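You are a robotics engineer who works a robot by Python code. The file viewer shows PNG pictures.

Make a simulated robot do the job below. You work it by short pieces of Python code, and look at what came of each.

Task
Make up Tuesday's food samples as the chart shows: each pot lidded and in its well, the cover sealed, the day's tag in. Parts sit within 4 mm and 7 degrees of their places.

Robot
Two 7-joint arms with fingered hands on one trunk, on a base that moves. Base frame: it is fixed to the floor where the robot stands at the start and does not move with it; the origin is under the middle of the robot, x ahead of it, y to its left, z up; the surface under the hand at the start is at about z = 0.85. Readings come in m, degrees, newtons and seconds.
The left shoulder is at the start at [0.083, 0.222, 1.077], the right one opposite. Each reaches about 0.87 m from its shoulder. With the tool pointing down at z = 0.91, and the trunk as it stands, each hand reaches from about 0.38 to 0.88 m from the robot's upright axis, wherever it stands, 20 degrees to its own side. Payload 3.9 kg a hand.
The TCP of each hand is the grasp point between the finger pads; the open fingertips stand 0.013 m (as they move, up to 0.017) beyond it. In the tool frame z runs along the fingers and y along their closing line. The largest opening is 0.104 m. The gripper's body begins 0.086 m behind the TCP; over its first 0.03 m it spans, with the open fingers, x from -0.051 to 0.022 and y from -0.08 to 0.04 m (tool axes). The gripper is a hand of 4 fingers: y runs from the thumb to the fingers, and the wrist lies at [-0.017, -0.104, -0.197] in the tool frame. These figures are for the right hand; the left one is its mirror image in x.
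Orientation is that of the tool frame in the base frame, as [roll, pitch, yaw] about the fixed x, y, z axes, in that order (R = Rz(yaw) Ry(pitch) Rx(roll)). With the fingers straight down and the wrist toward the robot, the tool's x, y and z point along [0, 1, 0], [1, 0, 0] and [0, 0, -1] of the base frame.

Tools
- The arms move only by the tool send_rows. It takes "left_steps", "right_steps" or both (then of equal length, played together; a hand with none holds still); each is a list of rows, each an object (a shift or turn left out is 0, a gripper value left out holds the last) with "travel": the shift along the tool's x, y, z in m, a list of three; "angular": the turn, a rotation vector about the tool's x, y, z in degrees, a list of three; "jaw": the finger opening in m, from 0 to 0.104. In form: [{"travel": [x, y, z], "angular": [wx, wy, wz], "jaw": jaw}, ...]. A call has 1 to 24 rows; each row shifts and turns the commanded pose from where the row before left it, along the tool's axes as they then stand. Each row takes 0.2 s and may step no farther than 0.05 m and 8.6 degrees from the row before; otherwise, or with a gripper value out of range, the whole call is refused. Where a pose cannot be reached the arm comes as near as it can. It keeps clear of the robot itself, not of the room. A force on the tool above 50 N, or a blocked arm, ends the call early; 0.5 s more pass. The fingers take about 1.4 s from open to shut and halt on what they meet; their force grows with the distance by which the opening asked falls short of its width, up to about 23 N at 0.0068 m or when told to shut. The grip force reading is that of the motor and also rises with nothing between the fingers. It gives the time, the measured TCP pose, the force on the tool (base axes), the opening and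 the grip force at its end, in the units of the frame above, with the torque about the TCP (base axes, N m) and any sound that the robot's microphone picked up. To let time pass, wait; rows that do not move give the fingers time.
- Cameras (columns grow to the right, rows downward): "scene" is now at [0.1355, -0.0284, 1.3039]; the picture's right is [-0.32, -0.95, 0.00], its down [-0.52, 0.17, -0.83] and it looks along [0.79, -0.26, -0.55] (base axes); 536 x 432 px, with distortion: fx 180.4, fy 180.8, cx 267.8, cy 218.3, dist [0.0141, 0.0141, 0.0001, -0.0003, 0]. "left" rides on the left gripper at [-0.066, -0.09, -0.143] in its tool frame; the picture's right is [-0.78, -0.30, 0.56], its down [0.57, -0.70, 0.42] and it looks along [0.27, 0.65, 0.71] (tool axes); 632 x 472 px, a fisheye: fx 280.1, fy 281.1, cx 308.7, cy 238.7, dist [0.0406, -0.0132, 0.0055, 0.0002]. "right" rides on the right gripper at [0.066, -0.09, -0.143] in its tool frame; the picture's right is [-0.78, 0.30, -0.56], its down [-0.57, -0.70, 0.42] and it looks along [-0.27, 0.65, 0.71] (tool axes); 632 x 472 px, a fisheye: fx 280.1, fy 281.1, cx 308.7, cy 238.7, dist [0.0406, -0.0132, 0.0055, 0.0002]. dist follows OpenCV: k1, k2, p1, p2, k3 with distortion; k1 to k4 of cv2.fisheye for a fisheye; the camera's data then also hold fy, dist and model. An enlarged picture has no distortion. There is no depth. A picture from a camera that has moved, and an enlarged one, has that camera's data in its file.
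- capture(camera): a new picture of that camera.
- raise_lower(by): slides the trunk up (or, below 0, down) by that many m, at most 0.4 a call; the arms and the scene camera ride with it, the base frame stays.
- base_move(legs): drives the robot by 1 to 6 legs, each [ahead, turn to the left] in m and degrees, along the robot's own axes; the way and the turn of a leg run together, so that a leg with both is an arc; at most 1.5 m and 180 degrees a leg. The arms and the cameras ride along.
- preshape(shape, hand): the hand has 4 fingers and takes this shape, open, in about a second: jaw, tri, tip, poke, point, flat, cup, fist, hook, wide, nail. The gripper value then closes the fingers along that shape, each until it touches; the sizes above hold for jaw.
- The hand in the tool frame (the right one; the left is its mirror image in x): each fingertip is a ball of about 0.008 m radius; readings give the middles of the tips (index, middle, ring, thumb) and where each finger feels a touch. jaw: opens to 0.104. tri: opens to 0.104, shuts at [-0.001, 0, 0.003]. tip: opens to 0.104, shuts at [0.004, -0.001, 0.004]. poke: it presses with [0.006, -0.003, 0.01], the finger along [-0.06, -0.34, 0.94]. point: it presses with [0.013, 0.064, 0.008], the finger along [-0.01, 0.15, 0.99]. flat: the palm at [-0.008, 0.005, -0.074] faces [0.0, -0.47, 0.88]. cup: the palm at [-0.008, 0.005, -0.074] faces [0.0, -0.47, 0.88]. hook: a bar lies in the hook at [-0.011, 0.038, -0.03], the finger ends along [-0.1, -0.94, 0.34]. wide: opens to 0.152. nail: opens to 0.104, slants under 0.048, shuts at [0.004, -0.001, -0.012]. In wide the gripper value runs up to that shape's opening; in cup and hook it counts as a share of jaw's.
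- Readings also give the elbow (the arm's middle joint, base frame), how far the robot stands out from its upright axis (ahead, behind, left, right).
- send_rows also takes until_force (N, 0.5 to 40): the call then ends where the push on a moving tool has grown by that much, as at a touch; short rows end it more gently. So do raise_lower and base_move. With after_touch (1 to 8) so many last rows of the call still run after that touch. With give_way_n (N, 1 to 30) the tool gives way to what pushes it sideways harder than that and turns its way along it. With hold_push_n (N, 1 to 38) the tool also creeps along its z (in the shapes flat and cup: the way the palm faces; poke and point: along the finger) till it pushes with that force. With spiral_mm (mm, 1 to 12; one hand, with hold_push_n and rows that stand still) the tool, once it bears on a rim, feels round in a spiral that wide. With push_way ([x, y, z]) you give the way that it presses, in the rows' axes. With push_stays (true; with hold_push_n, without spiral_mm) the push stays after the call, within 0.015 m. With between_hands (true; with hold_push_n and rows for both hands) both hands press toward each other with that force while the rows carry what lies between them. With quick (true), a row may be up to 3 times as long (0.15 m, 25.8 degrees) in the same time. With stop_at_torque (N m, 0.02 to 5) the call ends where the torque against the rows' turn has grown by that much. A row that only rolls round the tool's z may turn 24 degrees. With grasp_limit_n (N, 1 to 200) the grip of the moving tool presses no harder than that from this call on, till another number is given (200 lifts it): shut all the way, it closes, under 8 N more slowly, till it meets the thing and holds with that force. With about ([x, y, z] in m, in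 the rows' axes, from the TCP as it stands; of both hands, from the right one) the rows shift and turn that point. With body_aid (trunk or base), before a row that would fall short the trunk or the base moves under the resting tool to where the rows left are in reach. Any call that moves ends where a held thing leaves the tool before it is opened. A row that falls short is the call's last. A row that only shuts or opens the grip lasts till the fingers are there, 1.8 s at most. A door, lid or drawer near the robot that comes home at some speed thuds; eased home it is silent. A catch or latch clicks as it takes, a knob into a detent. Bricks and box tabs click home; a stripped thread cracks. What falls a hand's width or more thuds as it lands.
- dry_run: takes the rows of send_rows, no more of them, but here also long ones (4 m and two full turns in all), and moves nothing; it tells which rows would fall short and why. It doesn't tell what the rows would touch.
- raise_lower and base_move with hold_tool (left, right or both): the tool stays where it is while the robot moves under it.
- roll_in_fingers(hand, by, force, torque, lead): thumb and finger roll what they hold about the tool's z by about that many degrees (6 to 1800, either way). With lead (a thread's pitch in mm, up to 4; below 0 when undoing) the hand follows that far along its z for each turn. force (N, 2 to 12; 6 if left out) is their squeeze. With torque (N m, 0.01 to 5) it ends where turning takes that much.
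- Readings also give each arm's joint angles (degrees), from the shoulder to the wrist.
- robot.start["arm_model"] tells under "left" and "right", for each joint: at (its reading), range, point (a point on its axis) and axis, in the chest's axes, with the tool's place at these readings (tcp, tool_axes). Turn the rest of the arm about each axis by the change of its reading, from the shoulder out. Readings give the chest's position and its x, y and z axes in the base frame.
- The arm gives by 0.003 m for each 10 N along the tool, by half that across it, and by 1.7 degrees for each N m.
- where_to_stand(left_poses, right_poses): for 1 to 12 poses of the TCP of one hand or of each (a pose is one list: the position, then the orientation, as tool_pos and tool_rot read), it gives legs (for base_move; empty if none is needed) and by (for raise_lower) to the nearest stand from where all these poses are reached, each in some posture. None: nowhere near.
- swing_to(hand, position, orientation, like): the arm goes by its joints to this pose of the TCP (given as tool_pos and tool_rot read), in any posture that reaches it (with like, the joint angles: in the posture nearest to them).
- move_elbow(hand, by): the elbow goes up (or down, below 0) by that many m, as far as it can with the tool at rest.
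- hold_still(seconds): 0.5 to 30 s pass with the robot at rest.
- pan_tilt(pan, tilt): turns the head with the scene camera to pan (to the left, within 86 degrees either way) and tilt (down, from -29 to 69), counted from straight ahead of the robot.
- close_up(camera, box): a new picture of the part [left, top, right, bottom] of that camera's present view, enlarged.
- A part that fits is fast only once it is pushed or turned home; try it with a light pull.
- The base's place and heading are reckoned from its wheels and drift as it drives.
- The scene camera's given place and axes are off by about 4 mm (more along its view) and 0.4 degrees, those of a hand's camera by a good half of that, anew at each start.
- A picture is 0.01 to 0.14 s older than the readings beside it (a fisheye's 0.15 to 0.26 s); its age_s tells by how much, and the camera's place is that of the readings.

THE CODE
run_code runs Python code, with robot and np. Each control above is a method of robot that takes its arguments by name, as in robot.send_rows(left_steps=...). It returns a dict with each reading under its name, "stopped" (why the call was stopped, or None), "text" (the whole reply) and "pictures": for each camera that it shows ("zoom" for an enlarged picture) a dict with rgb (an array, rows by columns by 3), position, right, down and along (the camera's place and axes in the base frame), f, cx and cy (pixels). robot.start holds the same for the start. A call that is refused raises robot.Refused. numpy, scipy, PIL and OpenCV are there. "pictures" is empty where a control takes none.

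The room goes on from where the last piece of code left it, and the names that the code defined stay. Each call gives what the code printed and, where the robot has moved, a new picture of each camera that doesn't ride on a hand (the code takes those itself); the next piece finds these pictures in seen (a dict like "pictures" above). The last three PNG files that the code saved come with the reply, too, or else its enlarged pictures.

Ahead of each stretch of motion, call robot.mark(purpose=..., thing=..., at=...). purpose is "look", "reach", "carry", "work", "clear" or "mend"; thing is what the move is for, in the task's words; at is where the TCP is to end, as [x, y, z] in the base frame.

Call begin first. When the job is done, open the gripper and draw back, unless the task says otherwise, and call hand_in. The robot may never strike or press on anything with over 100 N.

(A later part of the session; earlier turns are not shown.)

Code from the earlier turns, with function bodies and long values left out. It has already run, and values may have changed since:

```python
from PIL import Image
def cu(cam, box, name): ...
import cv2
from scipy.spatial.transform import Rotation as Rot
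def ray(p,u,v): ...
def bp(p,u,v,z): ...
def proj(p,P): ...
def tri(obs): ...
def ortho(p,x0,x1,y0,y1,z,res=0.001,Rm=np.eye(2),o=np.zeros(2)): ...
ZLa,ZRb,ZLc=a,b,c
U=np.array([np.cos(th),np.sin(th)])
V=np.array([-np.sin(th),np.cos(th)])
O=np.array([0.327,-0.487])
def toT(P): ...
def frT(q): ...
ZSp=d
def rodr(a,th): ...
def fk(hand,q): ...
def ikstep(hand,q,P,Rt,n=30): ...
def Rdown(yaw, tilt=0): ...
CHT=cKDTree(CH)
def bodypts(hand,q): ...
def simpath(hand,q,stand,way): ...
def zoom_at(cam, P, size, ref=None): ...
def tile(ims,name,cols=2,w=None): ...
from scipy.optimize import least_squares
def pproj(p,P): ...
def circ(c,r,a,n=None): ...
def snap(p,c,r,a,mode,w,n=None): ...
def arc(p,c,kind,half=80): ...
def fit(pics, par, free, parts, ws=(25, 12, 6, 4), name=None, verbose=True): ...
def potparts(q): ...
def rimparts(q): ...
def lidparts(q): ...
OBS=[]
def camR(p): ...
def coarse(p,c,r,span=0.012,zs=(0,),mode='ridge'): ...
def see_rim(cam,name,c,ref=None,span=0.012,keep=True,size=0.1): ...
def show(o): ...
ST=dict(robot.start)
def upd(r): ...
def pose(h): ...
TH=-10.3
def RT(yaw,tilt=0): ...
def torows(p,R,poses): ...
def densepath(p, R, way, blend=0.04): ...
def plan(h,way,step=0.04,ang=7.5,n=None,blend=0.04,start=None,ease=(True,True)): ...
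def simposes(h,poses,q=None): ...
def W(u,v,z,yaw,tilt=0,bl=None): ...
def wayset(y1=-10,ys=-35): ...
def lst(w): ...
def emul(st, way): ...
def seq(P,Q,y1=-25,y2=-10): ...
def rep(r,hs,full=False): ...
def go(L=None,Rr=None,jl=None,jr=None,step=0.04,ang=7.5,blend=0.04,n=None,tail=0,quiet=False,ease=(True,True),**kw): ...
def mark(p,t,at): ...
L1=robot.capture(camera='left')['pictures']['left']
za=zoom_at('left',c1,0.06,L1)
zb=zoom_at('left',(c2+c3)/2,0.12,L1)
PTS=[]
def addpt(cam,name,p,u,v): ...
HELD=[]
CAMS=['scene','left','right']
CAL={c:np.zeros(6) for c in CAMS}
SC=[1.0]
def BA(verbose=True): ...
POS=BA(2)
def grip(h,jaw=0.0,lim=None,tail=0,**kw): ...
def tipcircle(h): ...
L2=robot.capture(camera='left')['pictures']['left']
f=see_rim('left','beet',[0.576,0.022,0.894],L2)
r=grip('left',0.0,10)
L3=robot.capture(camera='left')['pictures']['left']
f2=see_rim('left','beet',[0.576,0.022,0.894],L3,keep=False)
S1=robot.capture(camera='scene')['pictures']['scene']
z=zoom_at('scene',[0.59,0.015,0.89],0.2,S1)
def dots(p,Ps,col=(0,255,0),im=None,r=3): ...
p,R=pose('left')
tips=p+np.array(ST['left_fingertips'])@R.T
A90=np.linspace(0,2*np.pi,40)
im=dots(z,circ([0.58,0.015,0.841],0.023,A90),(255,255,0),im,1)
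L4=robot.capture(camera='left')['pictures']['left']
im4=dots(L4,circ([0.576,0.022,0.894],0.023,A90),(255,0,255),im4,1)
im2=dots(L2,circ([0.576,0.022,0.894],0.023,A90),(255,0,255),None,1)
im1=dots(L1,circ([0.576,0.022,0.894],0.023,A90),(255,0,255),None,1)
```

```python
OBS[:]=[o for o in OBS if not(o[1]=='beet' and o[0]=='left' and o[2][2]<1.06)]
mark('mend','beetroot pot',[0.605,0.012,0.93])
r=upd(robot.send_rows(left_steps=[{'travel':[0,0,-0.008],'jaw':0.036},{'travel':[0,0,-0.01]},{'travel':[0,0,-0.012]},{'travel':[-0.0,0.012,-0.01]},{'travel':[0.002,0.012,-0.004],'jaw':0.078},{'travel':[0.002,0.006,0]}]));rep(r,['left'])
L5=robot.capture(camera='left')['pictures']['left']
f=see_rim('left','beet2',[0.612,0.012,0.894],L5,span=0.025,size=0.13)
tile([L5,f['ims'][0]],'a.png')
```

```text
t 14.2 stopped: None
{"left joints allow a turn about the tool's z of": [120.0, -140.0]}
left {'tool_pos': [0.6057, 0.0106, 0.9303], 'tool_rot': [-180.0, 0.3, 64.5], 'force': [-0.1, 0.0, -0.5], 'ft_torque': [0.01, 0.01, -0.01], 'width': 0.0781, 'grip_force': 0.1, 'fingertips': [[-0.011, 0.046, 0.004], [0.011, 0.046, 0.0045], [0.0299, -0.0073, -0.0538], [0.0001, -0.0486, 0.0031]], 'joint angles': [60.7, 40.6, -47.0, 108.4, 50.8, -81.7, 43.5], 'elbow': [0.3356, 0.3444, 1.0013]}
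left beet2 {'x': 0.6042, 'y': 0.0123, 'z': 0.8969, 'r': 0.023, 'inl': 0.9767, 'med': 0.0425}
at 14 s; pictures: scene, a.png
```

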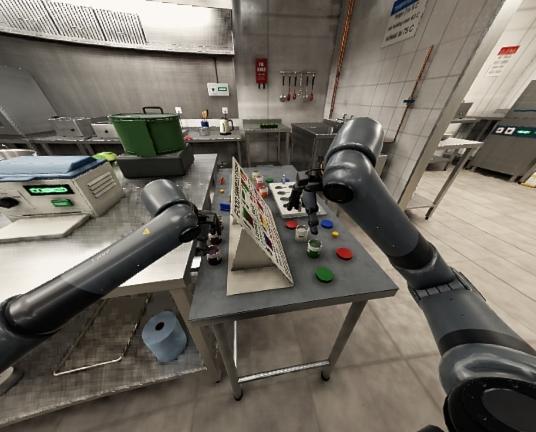

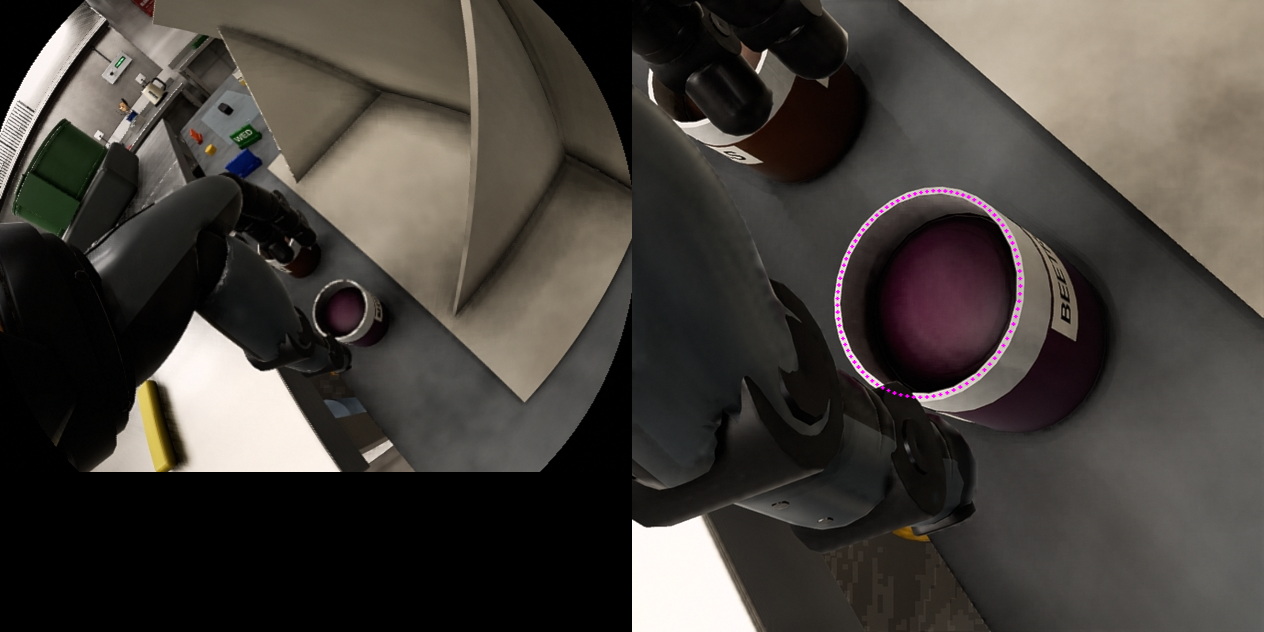

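```python
OBS.pop()
L5=robot.capture(camera='left')['pictures']['left']
f=see_rim('left','beet2',[0.604,0.012,0.895],L5,span=0.01)
print(L5['position'],L5['along'])
c1=bp(L5,455,316,0.85);za=zoom_at('left',c1,0.06,L5);zb=zoom_at('left',[0.84,-0.08,0.85],0.12,L5)
f3=fit([f['p']],dict(x=f['x'],y=f['y'],z=f['z'],r=0.023,h=0.05),['h'],potparts,ws=(15,8,4))
tile([f3['ims'][0],za,zb],'a.png')
print(bp(za,316,316,0.85))
```

```text
left beet2 {'x': 0.6042, 'y': 0.0123, 'z': 0.8968, 'r': 0.023, 'inl': 0.9767, 'med': 0.0664}
[ 0.4961 -0.0082  1.0767] [ 0.6977 -0.0434 -0.7151]
 {'x': 0.6042, 'y': 0.0123, 'z': 0.8968, 'r': 0.023, 'h': 0.0515, 'inl': 0.8626, 'med': 0.5}
[ 0.5354 -0.0327  0.85  ]
at 14 s; pictures: a.png
```

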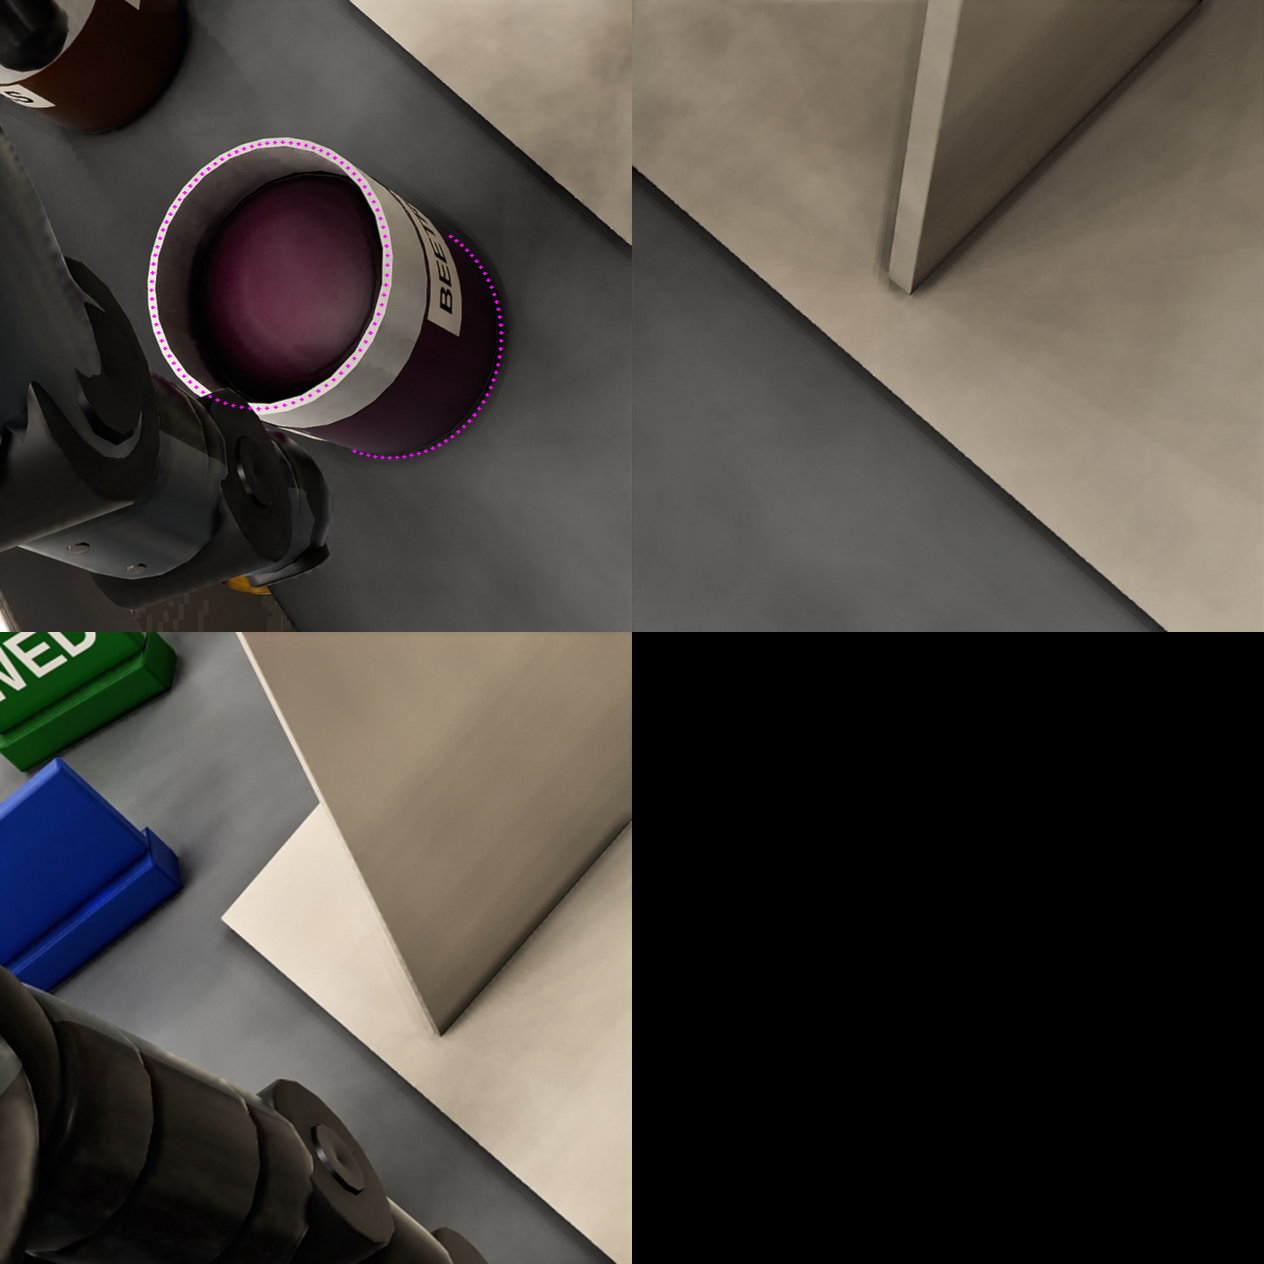

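```python
addpt('left','cfar',zb,222,286);addpt('left','tipfar',zb,441,403);addpt('left','tipnear',za,279,294)
for o in PTS:
    d=o[3]@o[4];print(o[0],o[1],o[2]+d*(0.852-o[2][2])/d[2])
POS=BA(2);print(POS['beet2'])
mark('mend','beetroot pot',[0.604,0.0125,0.888])
r=go(L=[(np.array([0.604,0.0125,0.915]),RT(-15)),(np.array([0.604,0.0125,0.888]),RT(-15))],step=0.02,until_force=4)
L2=robot.capture(camera='left')['pictures']['left']
f=see_rim('left','beet2',[0.604,0.0125,0.896],L2,keep=False)
tile([L2,f['ims'][0]],'a.png')
```

```text
left cfar [ 0.8751 -0.0795  0.852 ]
left cfar [ 0.8731 -0.0785  0.852 ]
left tipfar [ 0.7918 -0.0775  0.852 ]
left tipfar [ 0.7878 -0.0743  0.852 ]
left tipnear [ 0.5399 -0.0345  0.852 ]
left tipnear [ 0.5384 -0.0324  0.852 ]
scene tipnear [ 0.5375 -0.0405  0.852 ]
left cfar [ 0.8785 -0.0798  0.852 ]
left tipfar [ 0.792  -0.0755  0.852 ]
left tipnear [ 0.5394 -0.0325  0.852 ]
scene [-4.5 -3.4  0.3] [-0.3  -0.33  0.11] sd [2.9 2.5 2.1]
left [-0.7 -0.4  0.6] [-0.05 -0.11  0.11] sd [1.8 1.6 1.9]
right [-0.5 -0.   1.1] [-0.11 -0.07  0.01] sd [1.9 1.9 1.9]
scale [np.float64(0.9866859148479331)] rim z 0.8984100153752593 0.002238196931595997 cost 15.597808090275343
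('scene', 'beet', array([-0.6, -0.3,  0.5]))
('scene', 'lentil', array([ 0.7, -0.1, -0.3]))
('scene', 'meat', array([ 2.3, -0. , -1.3]))
('scene', 'beans', array([-1.1,  0.8,  1.3]))
('scene', 'rice', array([-1. ,  0.4,  0.9]))
('scene', 'mac', array([ 3.9, -0.9, -2.1]))
('scene', 'ham', array([-3.2,  0.9,  1.4]))
('scene', 'potato', array([15.3, -3.9, -6.1]))
('left', 'beet', array([-0.4,  0.4,  0.2]))
('left', 'lentil', array([-0.2,  0.1,  0.1]))
('left', 'meat', array([-0.2,  0.1, -0.1]))
('right', 'rice', array([-0. ,  0.1,  0.1]))
('right', 'mac', array([ 1.7, -0.5, -1.1]))
('left', 'beet', array([-0.3, -0.2,  1.6]))
('left', 'beet2', array([ 0.2,  0. , -0.9]))
('left', 'cfar', array([ 0.4, -0.3,  0.9]))
('left', 'cfar', array([ 0.5, -0.1,  0.8]))
('left', 'tipfar', array([-0.2,  0.2, -0.2]))
('left', 'tipfar', array([ 0.8, -0.3,  1.2]))
('left', 'tipnear', array([-0.1,  0.3, -0.2]))
('left', 'tipnear', array([ 0.5, -0.3,  0.2]))
('scene', 'tipnear', array([0.1, 0.6, 0.1]))
('left', 'cfar', array([-0.8,  0.5, -1.6]))
('left', 'tipfar', array([-0.6,  0.2, -0.9]))
('left', 'tipnear', array([-0.5, -0.2, -0. ]))
[0.6042 0.0126 0.8986]
t 16.2 stopped: None
{"left joints allow a turn about the tool's z of": [130.0, -150.0]}
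left {'tool_pos': [0.6039, 0.0142, 0.8903], 'tool_rot': [-179.9, -0.1, 65.1], 'force': [1.0, -0.5, -0.4], 'ft_torque': [0.01, 0.01, -0.02], 'width': 0.0786, 'grip_force': 0.0, 'fingertips': [[-0.011, 0.046, 0.004], [0.011, 0.0469, 0.0035], [0.0299, -0.0073, -0.0538], [0.0001, -0.0486, 0.0031]], 'joint angles': [56.6, 40.6, -49.8, 109.0, 46.1, -78.4, 44.4], 'elbow': [0.3306, 0.3514, 0.9804]}
 rows 4 left off mm [-0.1  1.7  2.3] deg [0.13 0.05 0.4 ]
left beet2 {'x': 0.6024, 'y': 0.0131, 'z': 0.8934, 'r': 0.023, 'inl': 0.9286, 'med': 0.3428}
at 16 s; pictures: scene, a.png
```

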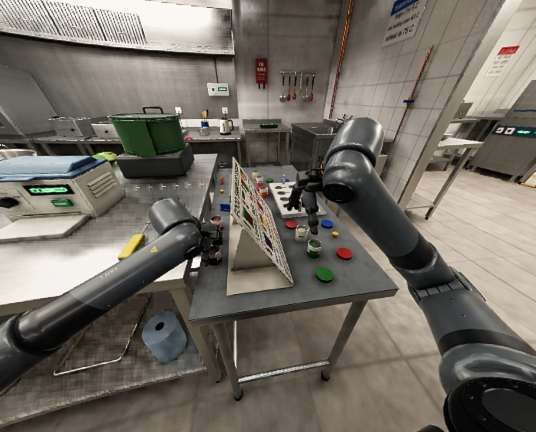

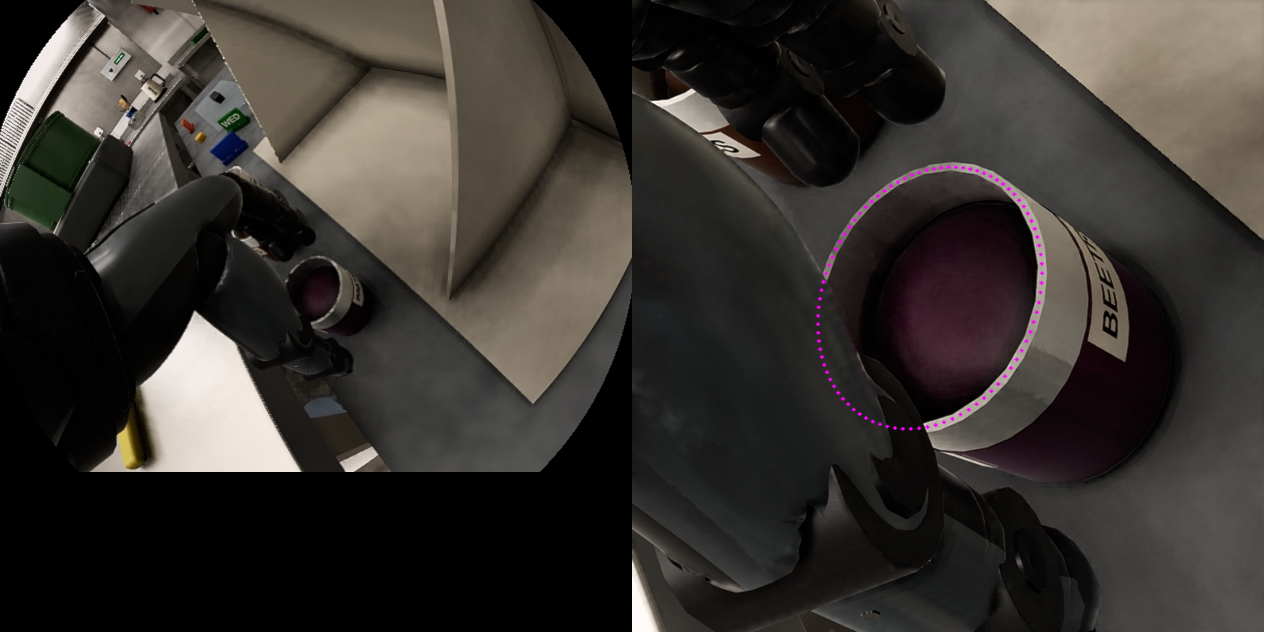

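```python
L2=robot.capture(camera='left');print(L2.get('t'),L2['text'][:300]);L2=L2['pictures']['left']
f=see_rim('left','beet2',[0.604,0.0125,0.896],L2,keep=False);print(L2['position'])
zb0=robot.close_up(camera='left',box=[235,120,305,190])['pictures']['zoom']
mark('reach','beetroot pot',[0.604,0.0125,0.888])
r=grip('left',0.0,10)
print(tipcircle('left'))
L3=robot.capture(camera='left')['pictures']['left'];print(L3['position'])
zb1=robot.close_up(camera='left',box=[235,120,305,190])['pictures']['zoom']
f2=see_rim('left','beet2',[0.604,0.0125,0.895],L3,keep=False,span=0.006)
tile([zb0,zb1,L3,f2['ims'][0]],'a.png')
p,R=pose('left');print('rim in tool',R.T@(f2['c']-p))
```

```text
None taken
left beet2 {'x': 0.6024, 'y': 0.0131, 'z': 0.8934, 'r': 0.023, 'inl': 0.9559, 'med': 0.2542}
[ 0.4922 -0.0072  1.0338]
t 18.9 stopped: None
{'left_mean force': [-0.11, 0.06, -0.05], 'left_touch': [[-0.0086, 0.0201, 0.0046], [0.0098, 0.0159, 0.0027], None, [0.0002, -0.0235, 0.0023]], 'right_mean force': [0.13, 0.0, 0.02], "left joints allow a turn about the tool's z of": [130.0, -150.0]}
left {'tool_pos': [0.6039, 0.0142, 0.8903], 'tool_rot': [180.0, -0.1, 65.1], 'force': [-0.5, 1.0, 0.4], 'ft_torque': [0.0, 0.02, 0.0], 'width': 0.0355, 'grip_force': 7.4, 'fingertips': [[-0.0091, 0.0264, 0.0041], [0.0114, 0.0208, 0.0041], [0.0304, -0.0076, -0.0612], [0.0004, -0.0306, 0.0027]], 'joint angles': [56.6, 40.6, -49.8, 109.0, 46.1, -78.5, 44.5], 'elbow': [0.3306, 0.3514, 0.9804]}
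(array([-0.0059, -0.0024]), np.float64(0.028938221947029205))
[ 0.4922 -0.0072  1.0337]
left beet2 {'x': 0.6031, 'y': 0.0125, 'z': 0.897, 'r': 0.023, 'inl': 0.9375, 'med': 0.4484}
rim in tool [-0.0018 -0.     -0.0067]
at 19 s; pictures: scene, a.png
```

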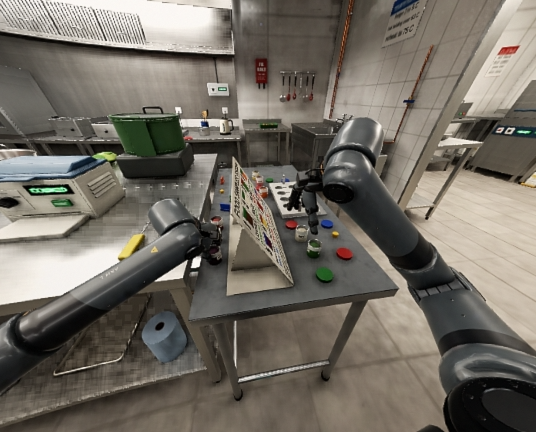

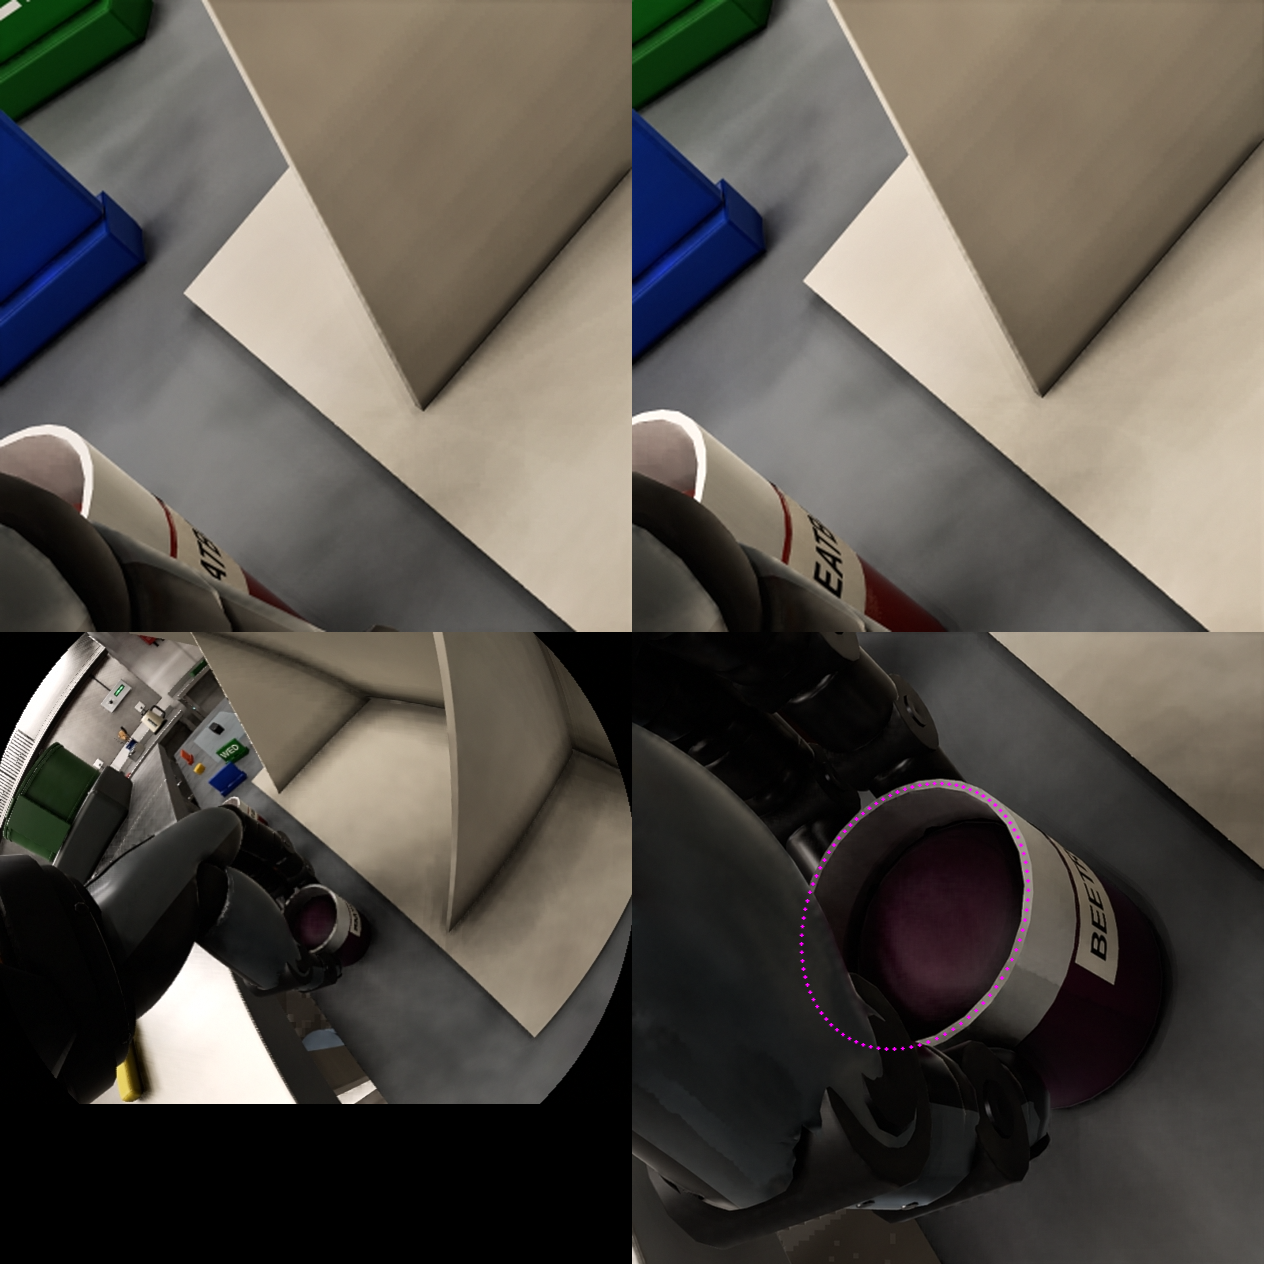

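```python
mark('carry','beetroot pot',frT([0.19,0.56,1.22]))
r=go(L=[(np.array([0.604,0.0142,0.93]),RT(-15)),W(0.2,0.56,1.0,-15)],step=0.035)
r=upd(robot.raise_lower(by=0.22));rep(r,['left','right']);print(r['chest position'])
mark('look','way to the tray',r['left_tool_pos'])
r=upd(robot.pan_tilt(pan=-80,tilt=35));print(r['t'])
Image.fromarray(robot.capture(camera='left')['pictures']['left']['rgb']).save('a.png')
```

```text
t 20.3 stopped: None
{'left_touch': [[-0.009, 0.0195, 0.0039], [0.0091, 0.0152, 0.0036], None, [-0.0001, -0.0247, 0.0041]], "left joints allow a turn about the tool's z of": [110.0, -130.0]}
left {'tool_pos': [0.6222, 0.0277, 0.9971], 'tool_rot': [-179.9, -0.2, 64.6], 'force': [0.5, -0.7, -1.0], 'ft_torque': [0.01, -0.03, -0.01], 'width': 0.0338, 'grip_force': 9.7, 'fingertips': [[-0.0094, 0.0249, 0.0046], [0.0114, 0.0208, 0.0041], [0.0304, -0.0047, -0.0635], [0.0005, -0.0293, 0.0033]], 'joint angles': [67.4, 41.5, -42.5, 103.8, 57.7, -86.1, 39.3], 'elbow': [0.3478, 0.341, 1.0344]}
 rows 5 left off mm [-1.7 -0.5 -2.9] deg [ 0.22  0.   -0.1 ]
t 23.5 stopped: None
{'left_touch': [[-0.0095, 0.0199, 0.0044], [0.009, 0.0168, 0.0033], None, [-0.0001, -0.0244, 0.0044]]}
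left {'tool_pos': [0.6235, 0.0281, 1.2164], 'tool_rot': [-179.9, -0.2, 64.7], 'force': [0.0, -0.8, -1.5], 'ft_torque': [0.01, -0.01, -0.01], 'width': 0.0338, 'grip_force': 9.6, 'fingertips': [[-0.0094, 0.0249, 0.0046], [0.0114, 0.0208, 0.0041], [0.0304, -0.0047, -0.0635], [0.0005, -0.0307, 0.0036]], 'joint angles': [67.7, 41.7, -42.7, 103.8, 58.0, -86.0, 39.4], 'elbow': [0.3468, 0.3397, 1.2538]}
right {'tool_pos': [0.4934, -0.2382, 1.2584], 'tool_rot': [-179.9, 0.0, 90.0], 'force': [-0.1, -0.5, 0.1], 'ft_torque': [-0.03, 0.0, 0.0], 'width': 0.1035, 'grip_force': 0.1, 'fingertips': [[0.0121, 0.0595, 0.0021], [-0.0112, 0.06, 0.0034], [-0.0355, 0.0599, -0.0002], [0.0006, -0.0598, 0.001]], 'joint angles': [37.6, 53.8, -2.3, 135.1, 57.9, -115.0, 48.8], 'elbow': [0.2494, -0.4354, 1.1889]}
[0.0009, 0.0005, 1.2909]
25.3
at 25 s; pictures: scene, a.png
```

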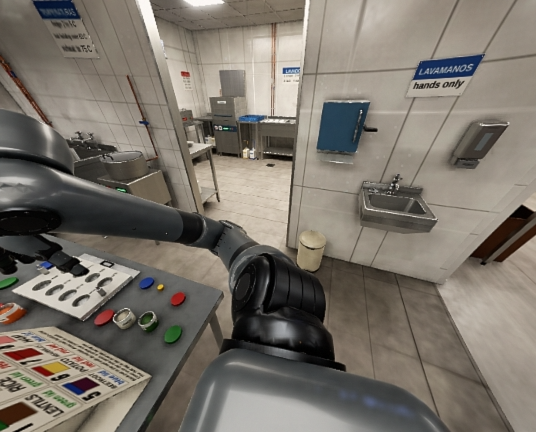

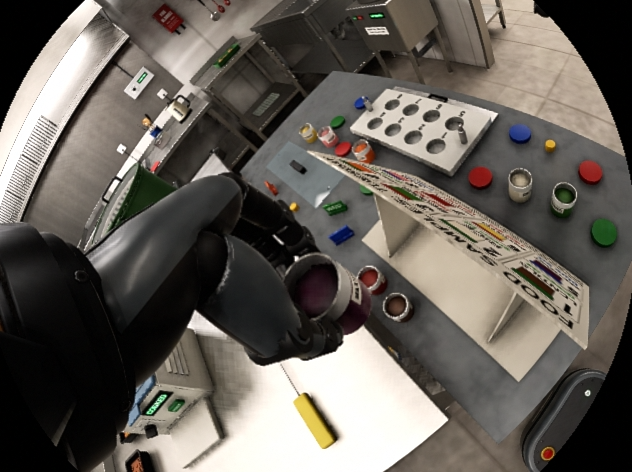

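```python
S2=seen['scene']
for n,(u,v) in dict(bin=(309,270),wall1=(288,247),wall2=(440,284),wall3=(380,268),pillar=(203,214),cab=(165,212)).items():print(n,toT(bp(S2,u,v,0)))
print('sink',toT(bp(S2,362,216,0.85)),toT(bp(S2,432,222,0.85)))
L6=robot.capture(camera='left')['pictures']['left']
ZW=robot.close_up(camera='left',box=[345,50,505,210])['pictures']['zoom']
R6=robot.capture(camera='right')['pictures']['right']
Rm=np.c_[U,V]
OT=ortho(ZW,0.35,0.80,0.0,0.30,0.877,0.0005,Rm,O)
tile([ZW,R6],'a.png');Image.fromarray(OT).save('b.png')
Image.fromarray(ortho(L6,-0.05,1.2,-0.05,0.65,0.855,0.001,Rm,O)).save('c.png')
```

```text
bin [-0.3044 -0.9656  0.    ]
wall1 [-0.0107 -1.2201  0.    ]
wall2 [-1.4916 -1.2437  0.    ]
wall3 [-0.9965 -1.2533  0.    ]
pillar [ 1.3887 -1.4657  0.    ]
cab [ 1.9681 -1.311   0.    ]
sink [-0.5701 -0.7963  0.85  ] [-0.9657 -0.8715  0.85  ]
at 25 s; pictures: a.png, b.png, c.png
```

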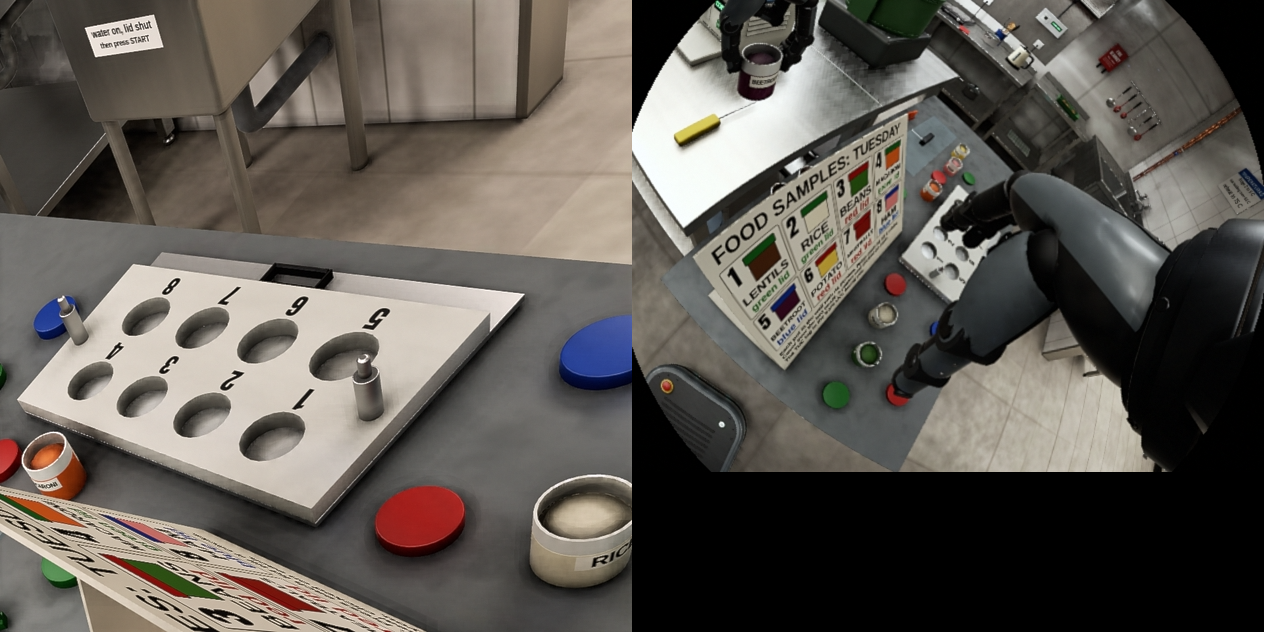

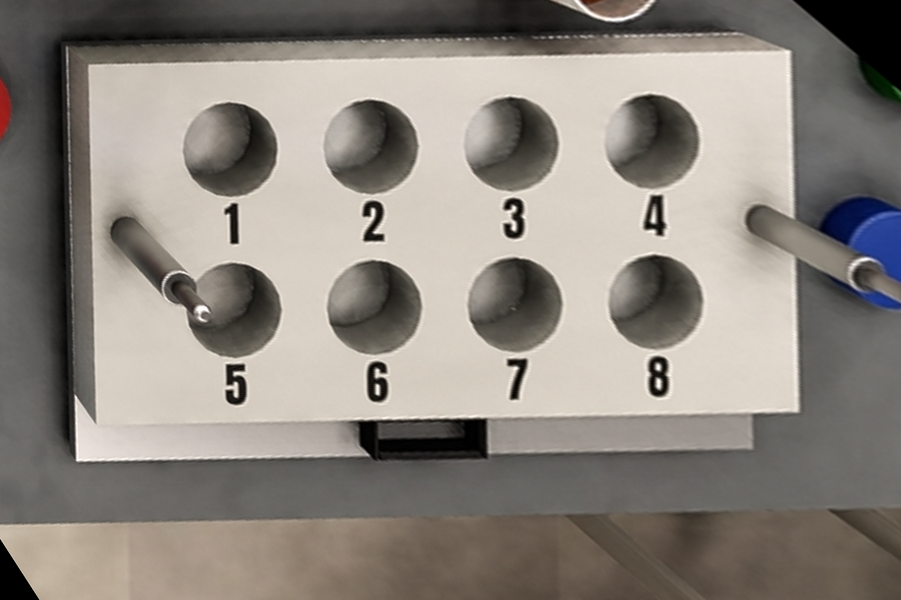

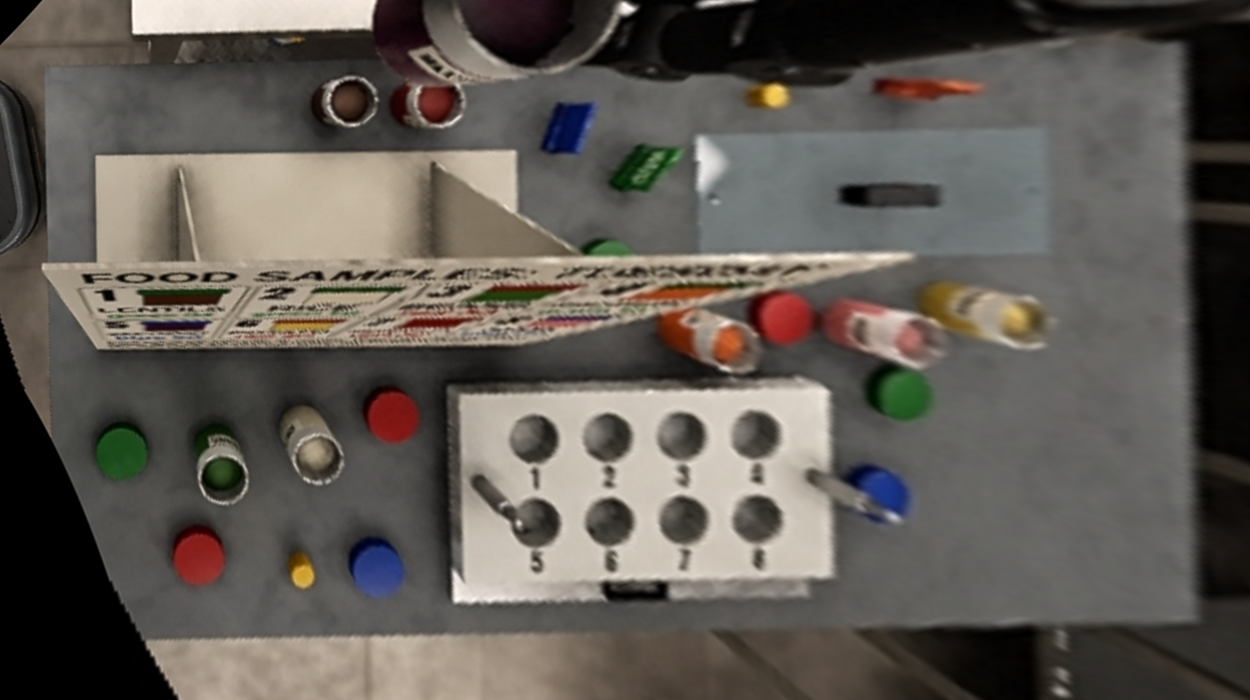

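```python
p,R=pose('left');pT=toT(p);print(pT)
Rz=rodr(np.array([0,0,1.]),np.radians(-TH));RTn=Rz@R
w=[]
for h in (-10,-30,-50,-70,-84): w+=emul((-0.409,0.42,h,0.22),[('',pT,RTn)])
print(robot.dry_run(left_steps=torows(p,R,w))['text'])
q=ST['left_joint angles']
for a in simposes('left',[x for i in range(5) for x in plan('left',[w[i]],start=(w[i-1] if i else None))])[::5]:print(round(a[2],3),a[3],np.round(a[4]))
```

```text
[0.1982 0.5598 1.2159]
every row is in reach
left fingertips at the last pose, as now bent (base frame): [[-0.056, 0.641, 1.21], [-0.076, 0.644, 1.21], [-0.103, 0.627, 1.278], [-0.084, 0.593, 1.211]]
0.0 [-0.1327  0.8266  1.2526] [ 67.  43. -42. 106.  58. -87.  40.]
0.0 [-0.2401  0.9123  1.249 ] [ 48.  66. -26. 121.  62. -88.  45.]
0.0 [-0.3374  0.9418  1.2669] [ 26.  80.  -5. 128.  68. -85.  47.]
0.0 [-0.4293  0.9303  1.2192] [ -8.  73.  33. 132.  66. -93.  42.]
0.0 [-0.4958  0.8847  1.1573] [ -22.   55.   57.  138.   63. -105.   34.]
0.0 [-0.5312  0.8455  1.131 ] [ -28.   45.   72.  139.   62. -110.   26.]
0.0 [-0.5698  0.7878  1.1114] [ -34.   33.   93.  136.   61. -115.   15.]
0.0 [-0.6026  0.7334  1.1132] [ -40.   24.  110.  130.   62. -115.    6.]
at 25 s; pictures: scene
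```

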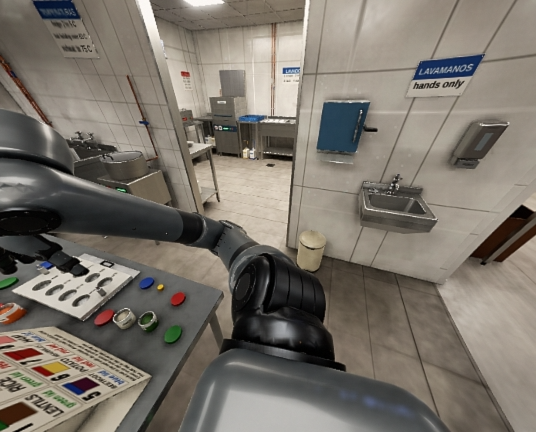

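```python
def base_T():
    x,y,h=ST['robot x, y, heading'];return np.r_[toT([x,y]),h-TH]
def clear_now(h='left'):
    q=np.array(ST[h+'_joint angles']);c=np.array(ST['chest position']);A=np.array(ST['chest axes']).T
    B,r,pts=bodypts(h,q);Bt=np.array([toT(b) for b in B@A.T+c]);cl=CHT.query(Bt)[0]-r
    return Bt,r,cl
def sweep(legs,h='left'):
    Bt,r,_=clear_now(h);u,v,hd=base_T();hd=np.radians(hd);loc=(Bt-[u,v,0])@rodr(np.array([0,0,1.]),hd);m=9
    for d,t in legs:
        for i in range(20):
            hd+=np.radians(t)/40;u+=d/20*np.cos(hd);v+=d/20*np.sin(hd);hd+=np.radians(t)/40
            m=min(m,(CHT.query(loc@rodr(np.array([0,0,1.]),hd).T+[u,v,0])[0]-r).min())
    return round(m,3),np.round([u,v,np.degrees(hd)],3),(loc@rodr(np.array([0,0,1.]),hd).T+[u,v,0])[-1]
mark('carry','beetroot pot',frT([0.3,0.05,1.22]))
r=upd(robot.base_move(legs=[[0,-60]],hold_tool='left'));rep(r,['left']);print(base_T(),toT(r['left_elbow']),toT(r['left_tool_pos']))
print(sweep([[0,-34],[0.375,6]]))
```

```text
t 29.9 stopped: None
{'left_touch': [[-0.0085, 0.0195, 0.0045], [0.0084, 0.0161, 0.004], None, [-0.0005, -0.0243, 0.0039]], 'cut short': 'leg 1'}
left {'tool_pos': [0.6221, 0.0292, 1.2168], 'tool_rot': [179.9, 0.0, 64.8], 'force': [-0.4, 0.0, -1.7], 'ft_torque': [-0.05, 0.0, 0.02], 'width': 0.0342, 'grip_force': 9.5, 'fingertips': [[-0.0094, 0.0249, 0.0046], [0.0114, 0.0208, 0.0041], [0.0304, -0.0047, -0.0635], [0.0001, -0.0313, 0.0028]], 'joint angles': [27.9, 79.3, -6.7, 126.2, 67.9, -85.6, 46.2], 'elbow': [0.3778, 0.3667, 1.2636]}
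[ -0.4091   0.4208 -16.8   ] [-0.1027  0.849   1.2636] [0.198  0.5606 1.2168]
(np.float64(0.048), array([ -0.157,   0.143, -44.8  ]), array([ 0.4458, -0.018 ,  1.2027]))
at 30 s; pictures: scene
```

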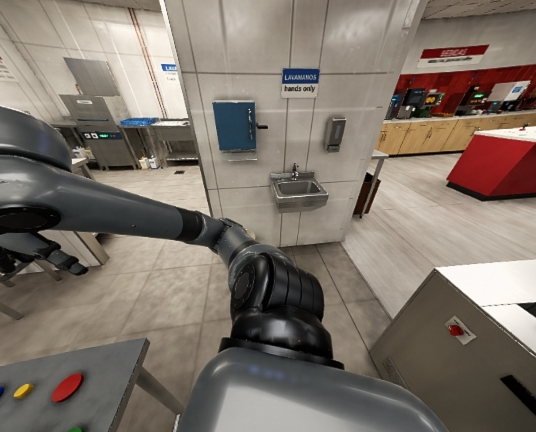

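```python
print(r['text'])
S3=seen['scene']
print('floor corner',toT(bp(S3,370,350,0)),'floor edge',toT(bp(S3,385,378,0)))
b=bp(S3,370,350,0)
for z in (0.8,0.9,1.0):print(z,[toT(bp(S3,u,v,z)) for u,v in ((434,267),(535,260),(535,345))])
Image.fromarray(ortho(S3,-2.0,1.0,-1.6,1.4,0,0.004,Rm,O)).save('a.png')
```

```text
t: 29.9
left_tool_pos: [0.6221, 0.0292, 1.2168]
left_tool_rot: [179.9, 0.0, 64.8]
left_force: [-0.4, 0.0, -1.7]
left_ft_torque: [-0.05, 0.0, 0.02]
left_width: 0.0342
left_grip_force: 9.5
left_shape: tri
left_fingertips: [[-0.0094, 0.0249, 0.0046], [0.0114, 0.0208, 0.0041], [0.0304, -0.0047, -0.0635], [0.0001, -0.0313, 0.0028]]
left_touch: [[-0.0085, 0.0195, 0.0045], [0.0084, 0.0161, 0.004], -, [-0.0005, -0.0243, 0.0039]]
left_joint angles: [27.9, 79.3, -6.7, 126.2, 67.9, -85.6, 46.2]
left_elbow: [0.3778, 0.3667, 1.2636]
right_tool_pos: [0.3317, -0.4335, 1.2602]
right_tool_rot: [-179.8, -0.2, 62.9]
right_force: [-0.4, 0.0, 0.8]
right_ft_torque: [0.0, 0.03, 0.01]
right_width: 0.1035
right_grip_force: 0.0
right_shape: jaw
right_fingertips: [[0.0121, 0.0595, 0.0021], [-0.0112, 0.06, 0.0034], [-0.0355, 0.0599, -0.0002], [0.0006, -0.0598, 0.001]]
right_joint angles: [38.2, 54.8, -2.4, 134.9, 59.2, -114.8, 49.6]
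right_elbow: [0.0216, -0.5035, 1.1908]
trunk travel left (down, up): [-0.743, 0.197]
robot x, y, heading: [-0.0003, 0.0002, -27.1]
stands out: [0.601, 0.24, 0.572, 0.516]
chest position: [0.0005, 0.0004, 1.29]
chest axes: [[0.8917, -0.4526, -0.0001], [0.4526, 0.8917, -0.0002], [0.0001, 0.0002, 1.0]]
head pan, tilt: [-80.1, 34.9]
cut short: leg 1
floor corner [-1.1586 -0.1339  0.    ] floor edge [-1.1632  0.0131  0.    ]
0.8 [array([-1.2598, -0.193 ,  0.8   ]), array([-1.7631, -0.195 ,  0.8   ]), array([-1.2858,  0.1238,  0.8   ])]
0.9 [array([-1.1363, -0.122 ,  0.9   ]), array([-1.5697, -0.1237,  0.9   ]), array([-1.1587,  0.1508,  0.9   ])]
1.0 [array([-1.0128, -0.0509,  1.    ]), array([-1.3762, -0.0524,  1.    ]), array([-1.0315,  0.1778,  1.    ])]
at 30 s; pictures: a.png
```

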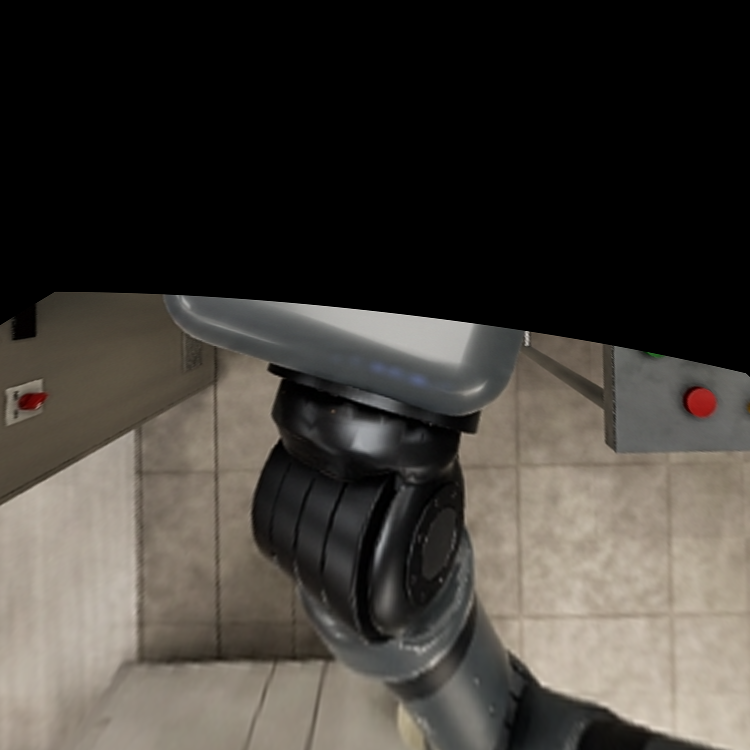

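```python
legs=[[0,-59],[0.39,0]];print(sweep(legs))
mark('carry','beetroot pot',frT([0.467,0.145,0.96]))
r=upd(robot.base_move(legs=legs));rep(r,['left']);print(base_T(),toT(r['left_elbow']),toT(r['left_tool_pos']))
r=upd(robot.pan_tilt(pan=78,tilt=40))
Image.fromarray(robot.capture(camera='left')['pictures']['left']['rgb']).save('a.png')
```

```text
(np.float64(0.048), array([ -0.313,   0.043, -75.8  ]), array([ 0.1205, -0.406 ,  1.2027]))
t 35.6 stopped: None
{'left_touch': [[-0.0079, 0.0203, 0.0039], [0.0088, 0.0162, 0.003], None, [0.0014, -0.0243, 0.0038]]}
left {'tool_pos': [0.3881, -0.911, 1.2164], 'tool_rot': [180.0, -0.1, 6.7], 'force': [0.2, -0.8, -1.4], 'ft_torque': [-0.02, 0.0, 0.03], 'width': 0.0343, 'grip_force': 9.9, 'fingertips': [[-0.0094, 0.0249, 0.0046], [0.0114, 0.0208, 0.0041], [0.0304, -0.0047, -0.0635], [0.002, -0.0297, 0.0027]], 'joint angles': [27.9, 79.3, -6.7, 126.2, 67.9, -85.6, 46.2], 'elbow': [0.5466, -0.5214, 1.2614]}
[ -0.3      0.0333 -74.4   ] [0.2222 0.0054 1.2614] [ 0.1359 -0.4062  1.2164]
at 38 s; pictures: scene, a.png
```

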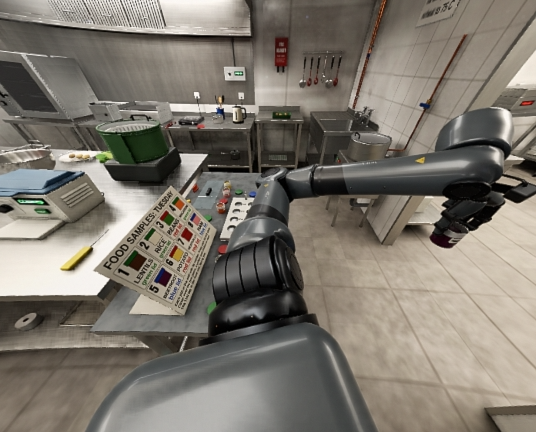

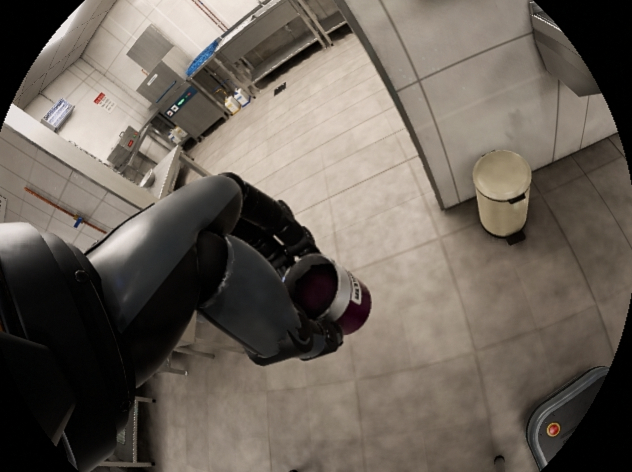

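```python
def cal(p,cam):
    q=dict(p);Rc=camR(p);q['raw_pos']=np.array(p['position']).copy();q['raw_R']=Rc;q['cam']=cam
    q['position']=p['position']+Rc@CAL[cam][:3];Rn=Rc@Rot.from_rotvec(CAL[cam][3:]).as_matrix()
    q['right'],q['down'],q['along']=Rn[:,0],Rn[:,1],Rn[:,2];return q
def pic(cam): return cal(robot.capture(camera=cam)['pictures'][cam],cam)
def zbox(cam,box): return cal(robot.close_up(camera=cam,box=box)['pictures']['zoom'],cam)
def zat(ref,P,size): return cal(zoom_at(ref['cam'],P,size,ref),ref['cam'])
RR=0.0219;ZRIM=0.8975;ZT_=0.848
def rimparts(q): return [([q['x'],q['y'],q['z']],q['r'],'all','ridge')]
def rim(ref,c,name=None,span=0.012,size=0.1,free=('x','y','z'),verbose=True):
    p=zat(ref,np.array(c)-[0,0,0.01],size);c=coarse(p,c,RR,span)
    f=fit([p],dict(x=c[0],y=c[1],z=c[2],r=RR),list(free),rimparts,ws=(12,6,4),name=ref['cam']+' '+str(name),verbose=verbose)
    f['p']=p;f['c']=np.array([f['x'],f['y'],f['z']]);return f
# map in the table frame from the calibrated start pictures
ZWc=cal(ZW,'left');MAP={n:toT(POS[n]) for n in ('beans','rice','mac','ham','potato','lentil','meat')}
def wellparts(q): return [([q['x'],q['y'],q['z']],q['r'],'all','out_light')]
ims=[];WELL={}
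for i in range(8):
    c=frT([0.465+0.07*(i%4)+0.002*(i//4),0.2255+0.0012*(i%4)-0.08*(i//4),0.877])
    f=fit([ZWc],dict(x=c[0],y=c[1],z=0.877,r=0.0235),['x','y','r'],wellparts,ws=(8,5,3),name=str(i+1));WELL[i+1]=toT([f['x'],f['y'],0.877])
print(WELL,MAP)
S4=pic('scene')
z=zbox('scene',[85,160,285,350])
im=dots(z,[frT(MAP[n]) for n in MAP]+[frT([0.023,0.445,1.125]),frT([0.424,0.447,1.125]),frT([0,0.575,0.848])]+[frT(w) for w in WELL.values()],r=2)
Image.fromarray(im).save('a.png')
z=zbox('scene',[205,170,265,245]);Image.fromarray(dots(z,[frT(MAP[n]) for n in MAP]+[frT(w) for w in WELL.values()],r=2)).save('b.png')
```

```text
1 {'x': 0.8259, 'y': -0.3467, 'z': 0.877, 'r': 0.0234, 'inl': 1.0, 'med': 0.0287}
2 {'x': 0.8952, 'y': -0.3579, 'z': 0.877, 'r': 0.0234, 'inl': 1.0, 'med': 0.0367}
3 {'x': 0.9646, 'y': -0.3691, 'z': 0.877, 'r': 0.0234, 'inl': 1.0, 'med': 0.0253}
4 {'x': 1.0342, 'y': -0.3806, 'z': 0.877, 'r': 0.0233, 'inl': 0.9222, 'med': 0.0363}
5 {'x': 0.8133, 'y': -0.4257, 'z': 0.877, 'r': 0.0234, 'inl': 0.9762, 'med': 0.013}
6 {'x': 0.8826, 'y': -0.437, 'z': 0.877, 'r': 0.0234, 'inl': 1.0, 'med': 0.0197}
7 {'x': 0.9519, 'y': -0.4483, 'z': 0.877, 'r': 0.0233, 'inl': 1.0, 'med': 0.0129}
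8 {'x': 1.0213, 'y': -0.4596, 'z': 0.877, 'r': 0.0233, 'inl': 1.0, 'med': 0.0172}
{1: array([0.4658, 0.2273, 0.877 ]), 2: array([0.536 , 0.2286, 0.877 ]), 3: array([0.6062, 0.23  , 0.877 ]), 4: array([0.6767, 0.2311, 0.877 ]), 5: array([0.4675, 0.1472, 0.877 ]), 6: array([0.5377, 0.1485, 0.877 ]), 7: array([0.6079, 0.1498, 0.877 ]), 8: array([0.6782, 0.1511, 0.877 ])} {'beans': array([0.1654, 0.2025, 0.8984]), 'rice': array([0.2517, 0.2207, 0.8984]), 'mac': array([0.6323, 0.3225, 0.8985]), 'ham': array([0.8004, 0.3273, 0.8984]), 'potato': array([0.8965, 0.3444, 0.8984]), 'lentil': array([0.2858, 0.5473, 0.8984]), 'meat': array([0.3654, 0.5465, 0.8984])}
at 38 s; pictures: a.png, b.png
```

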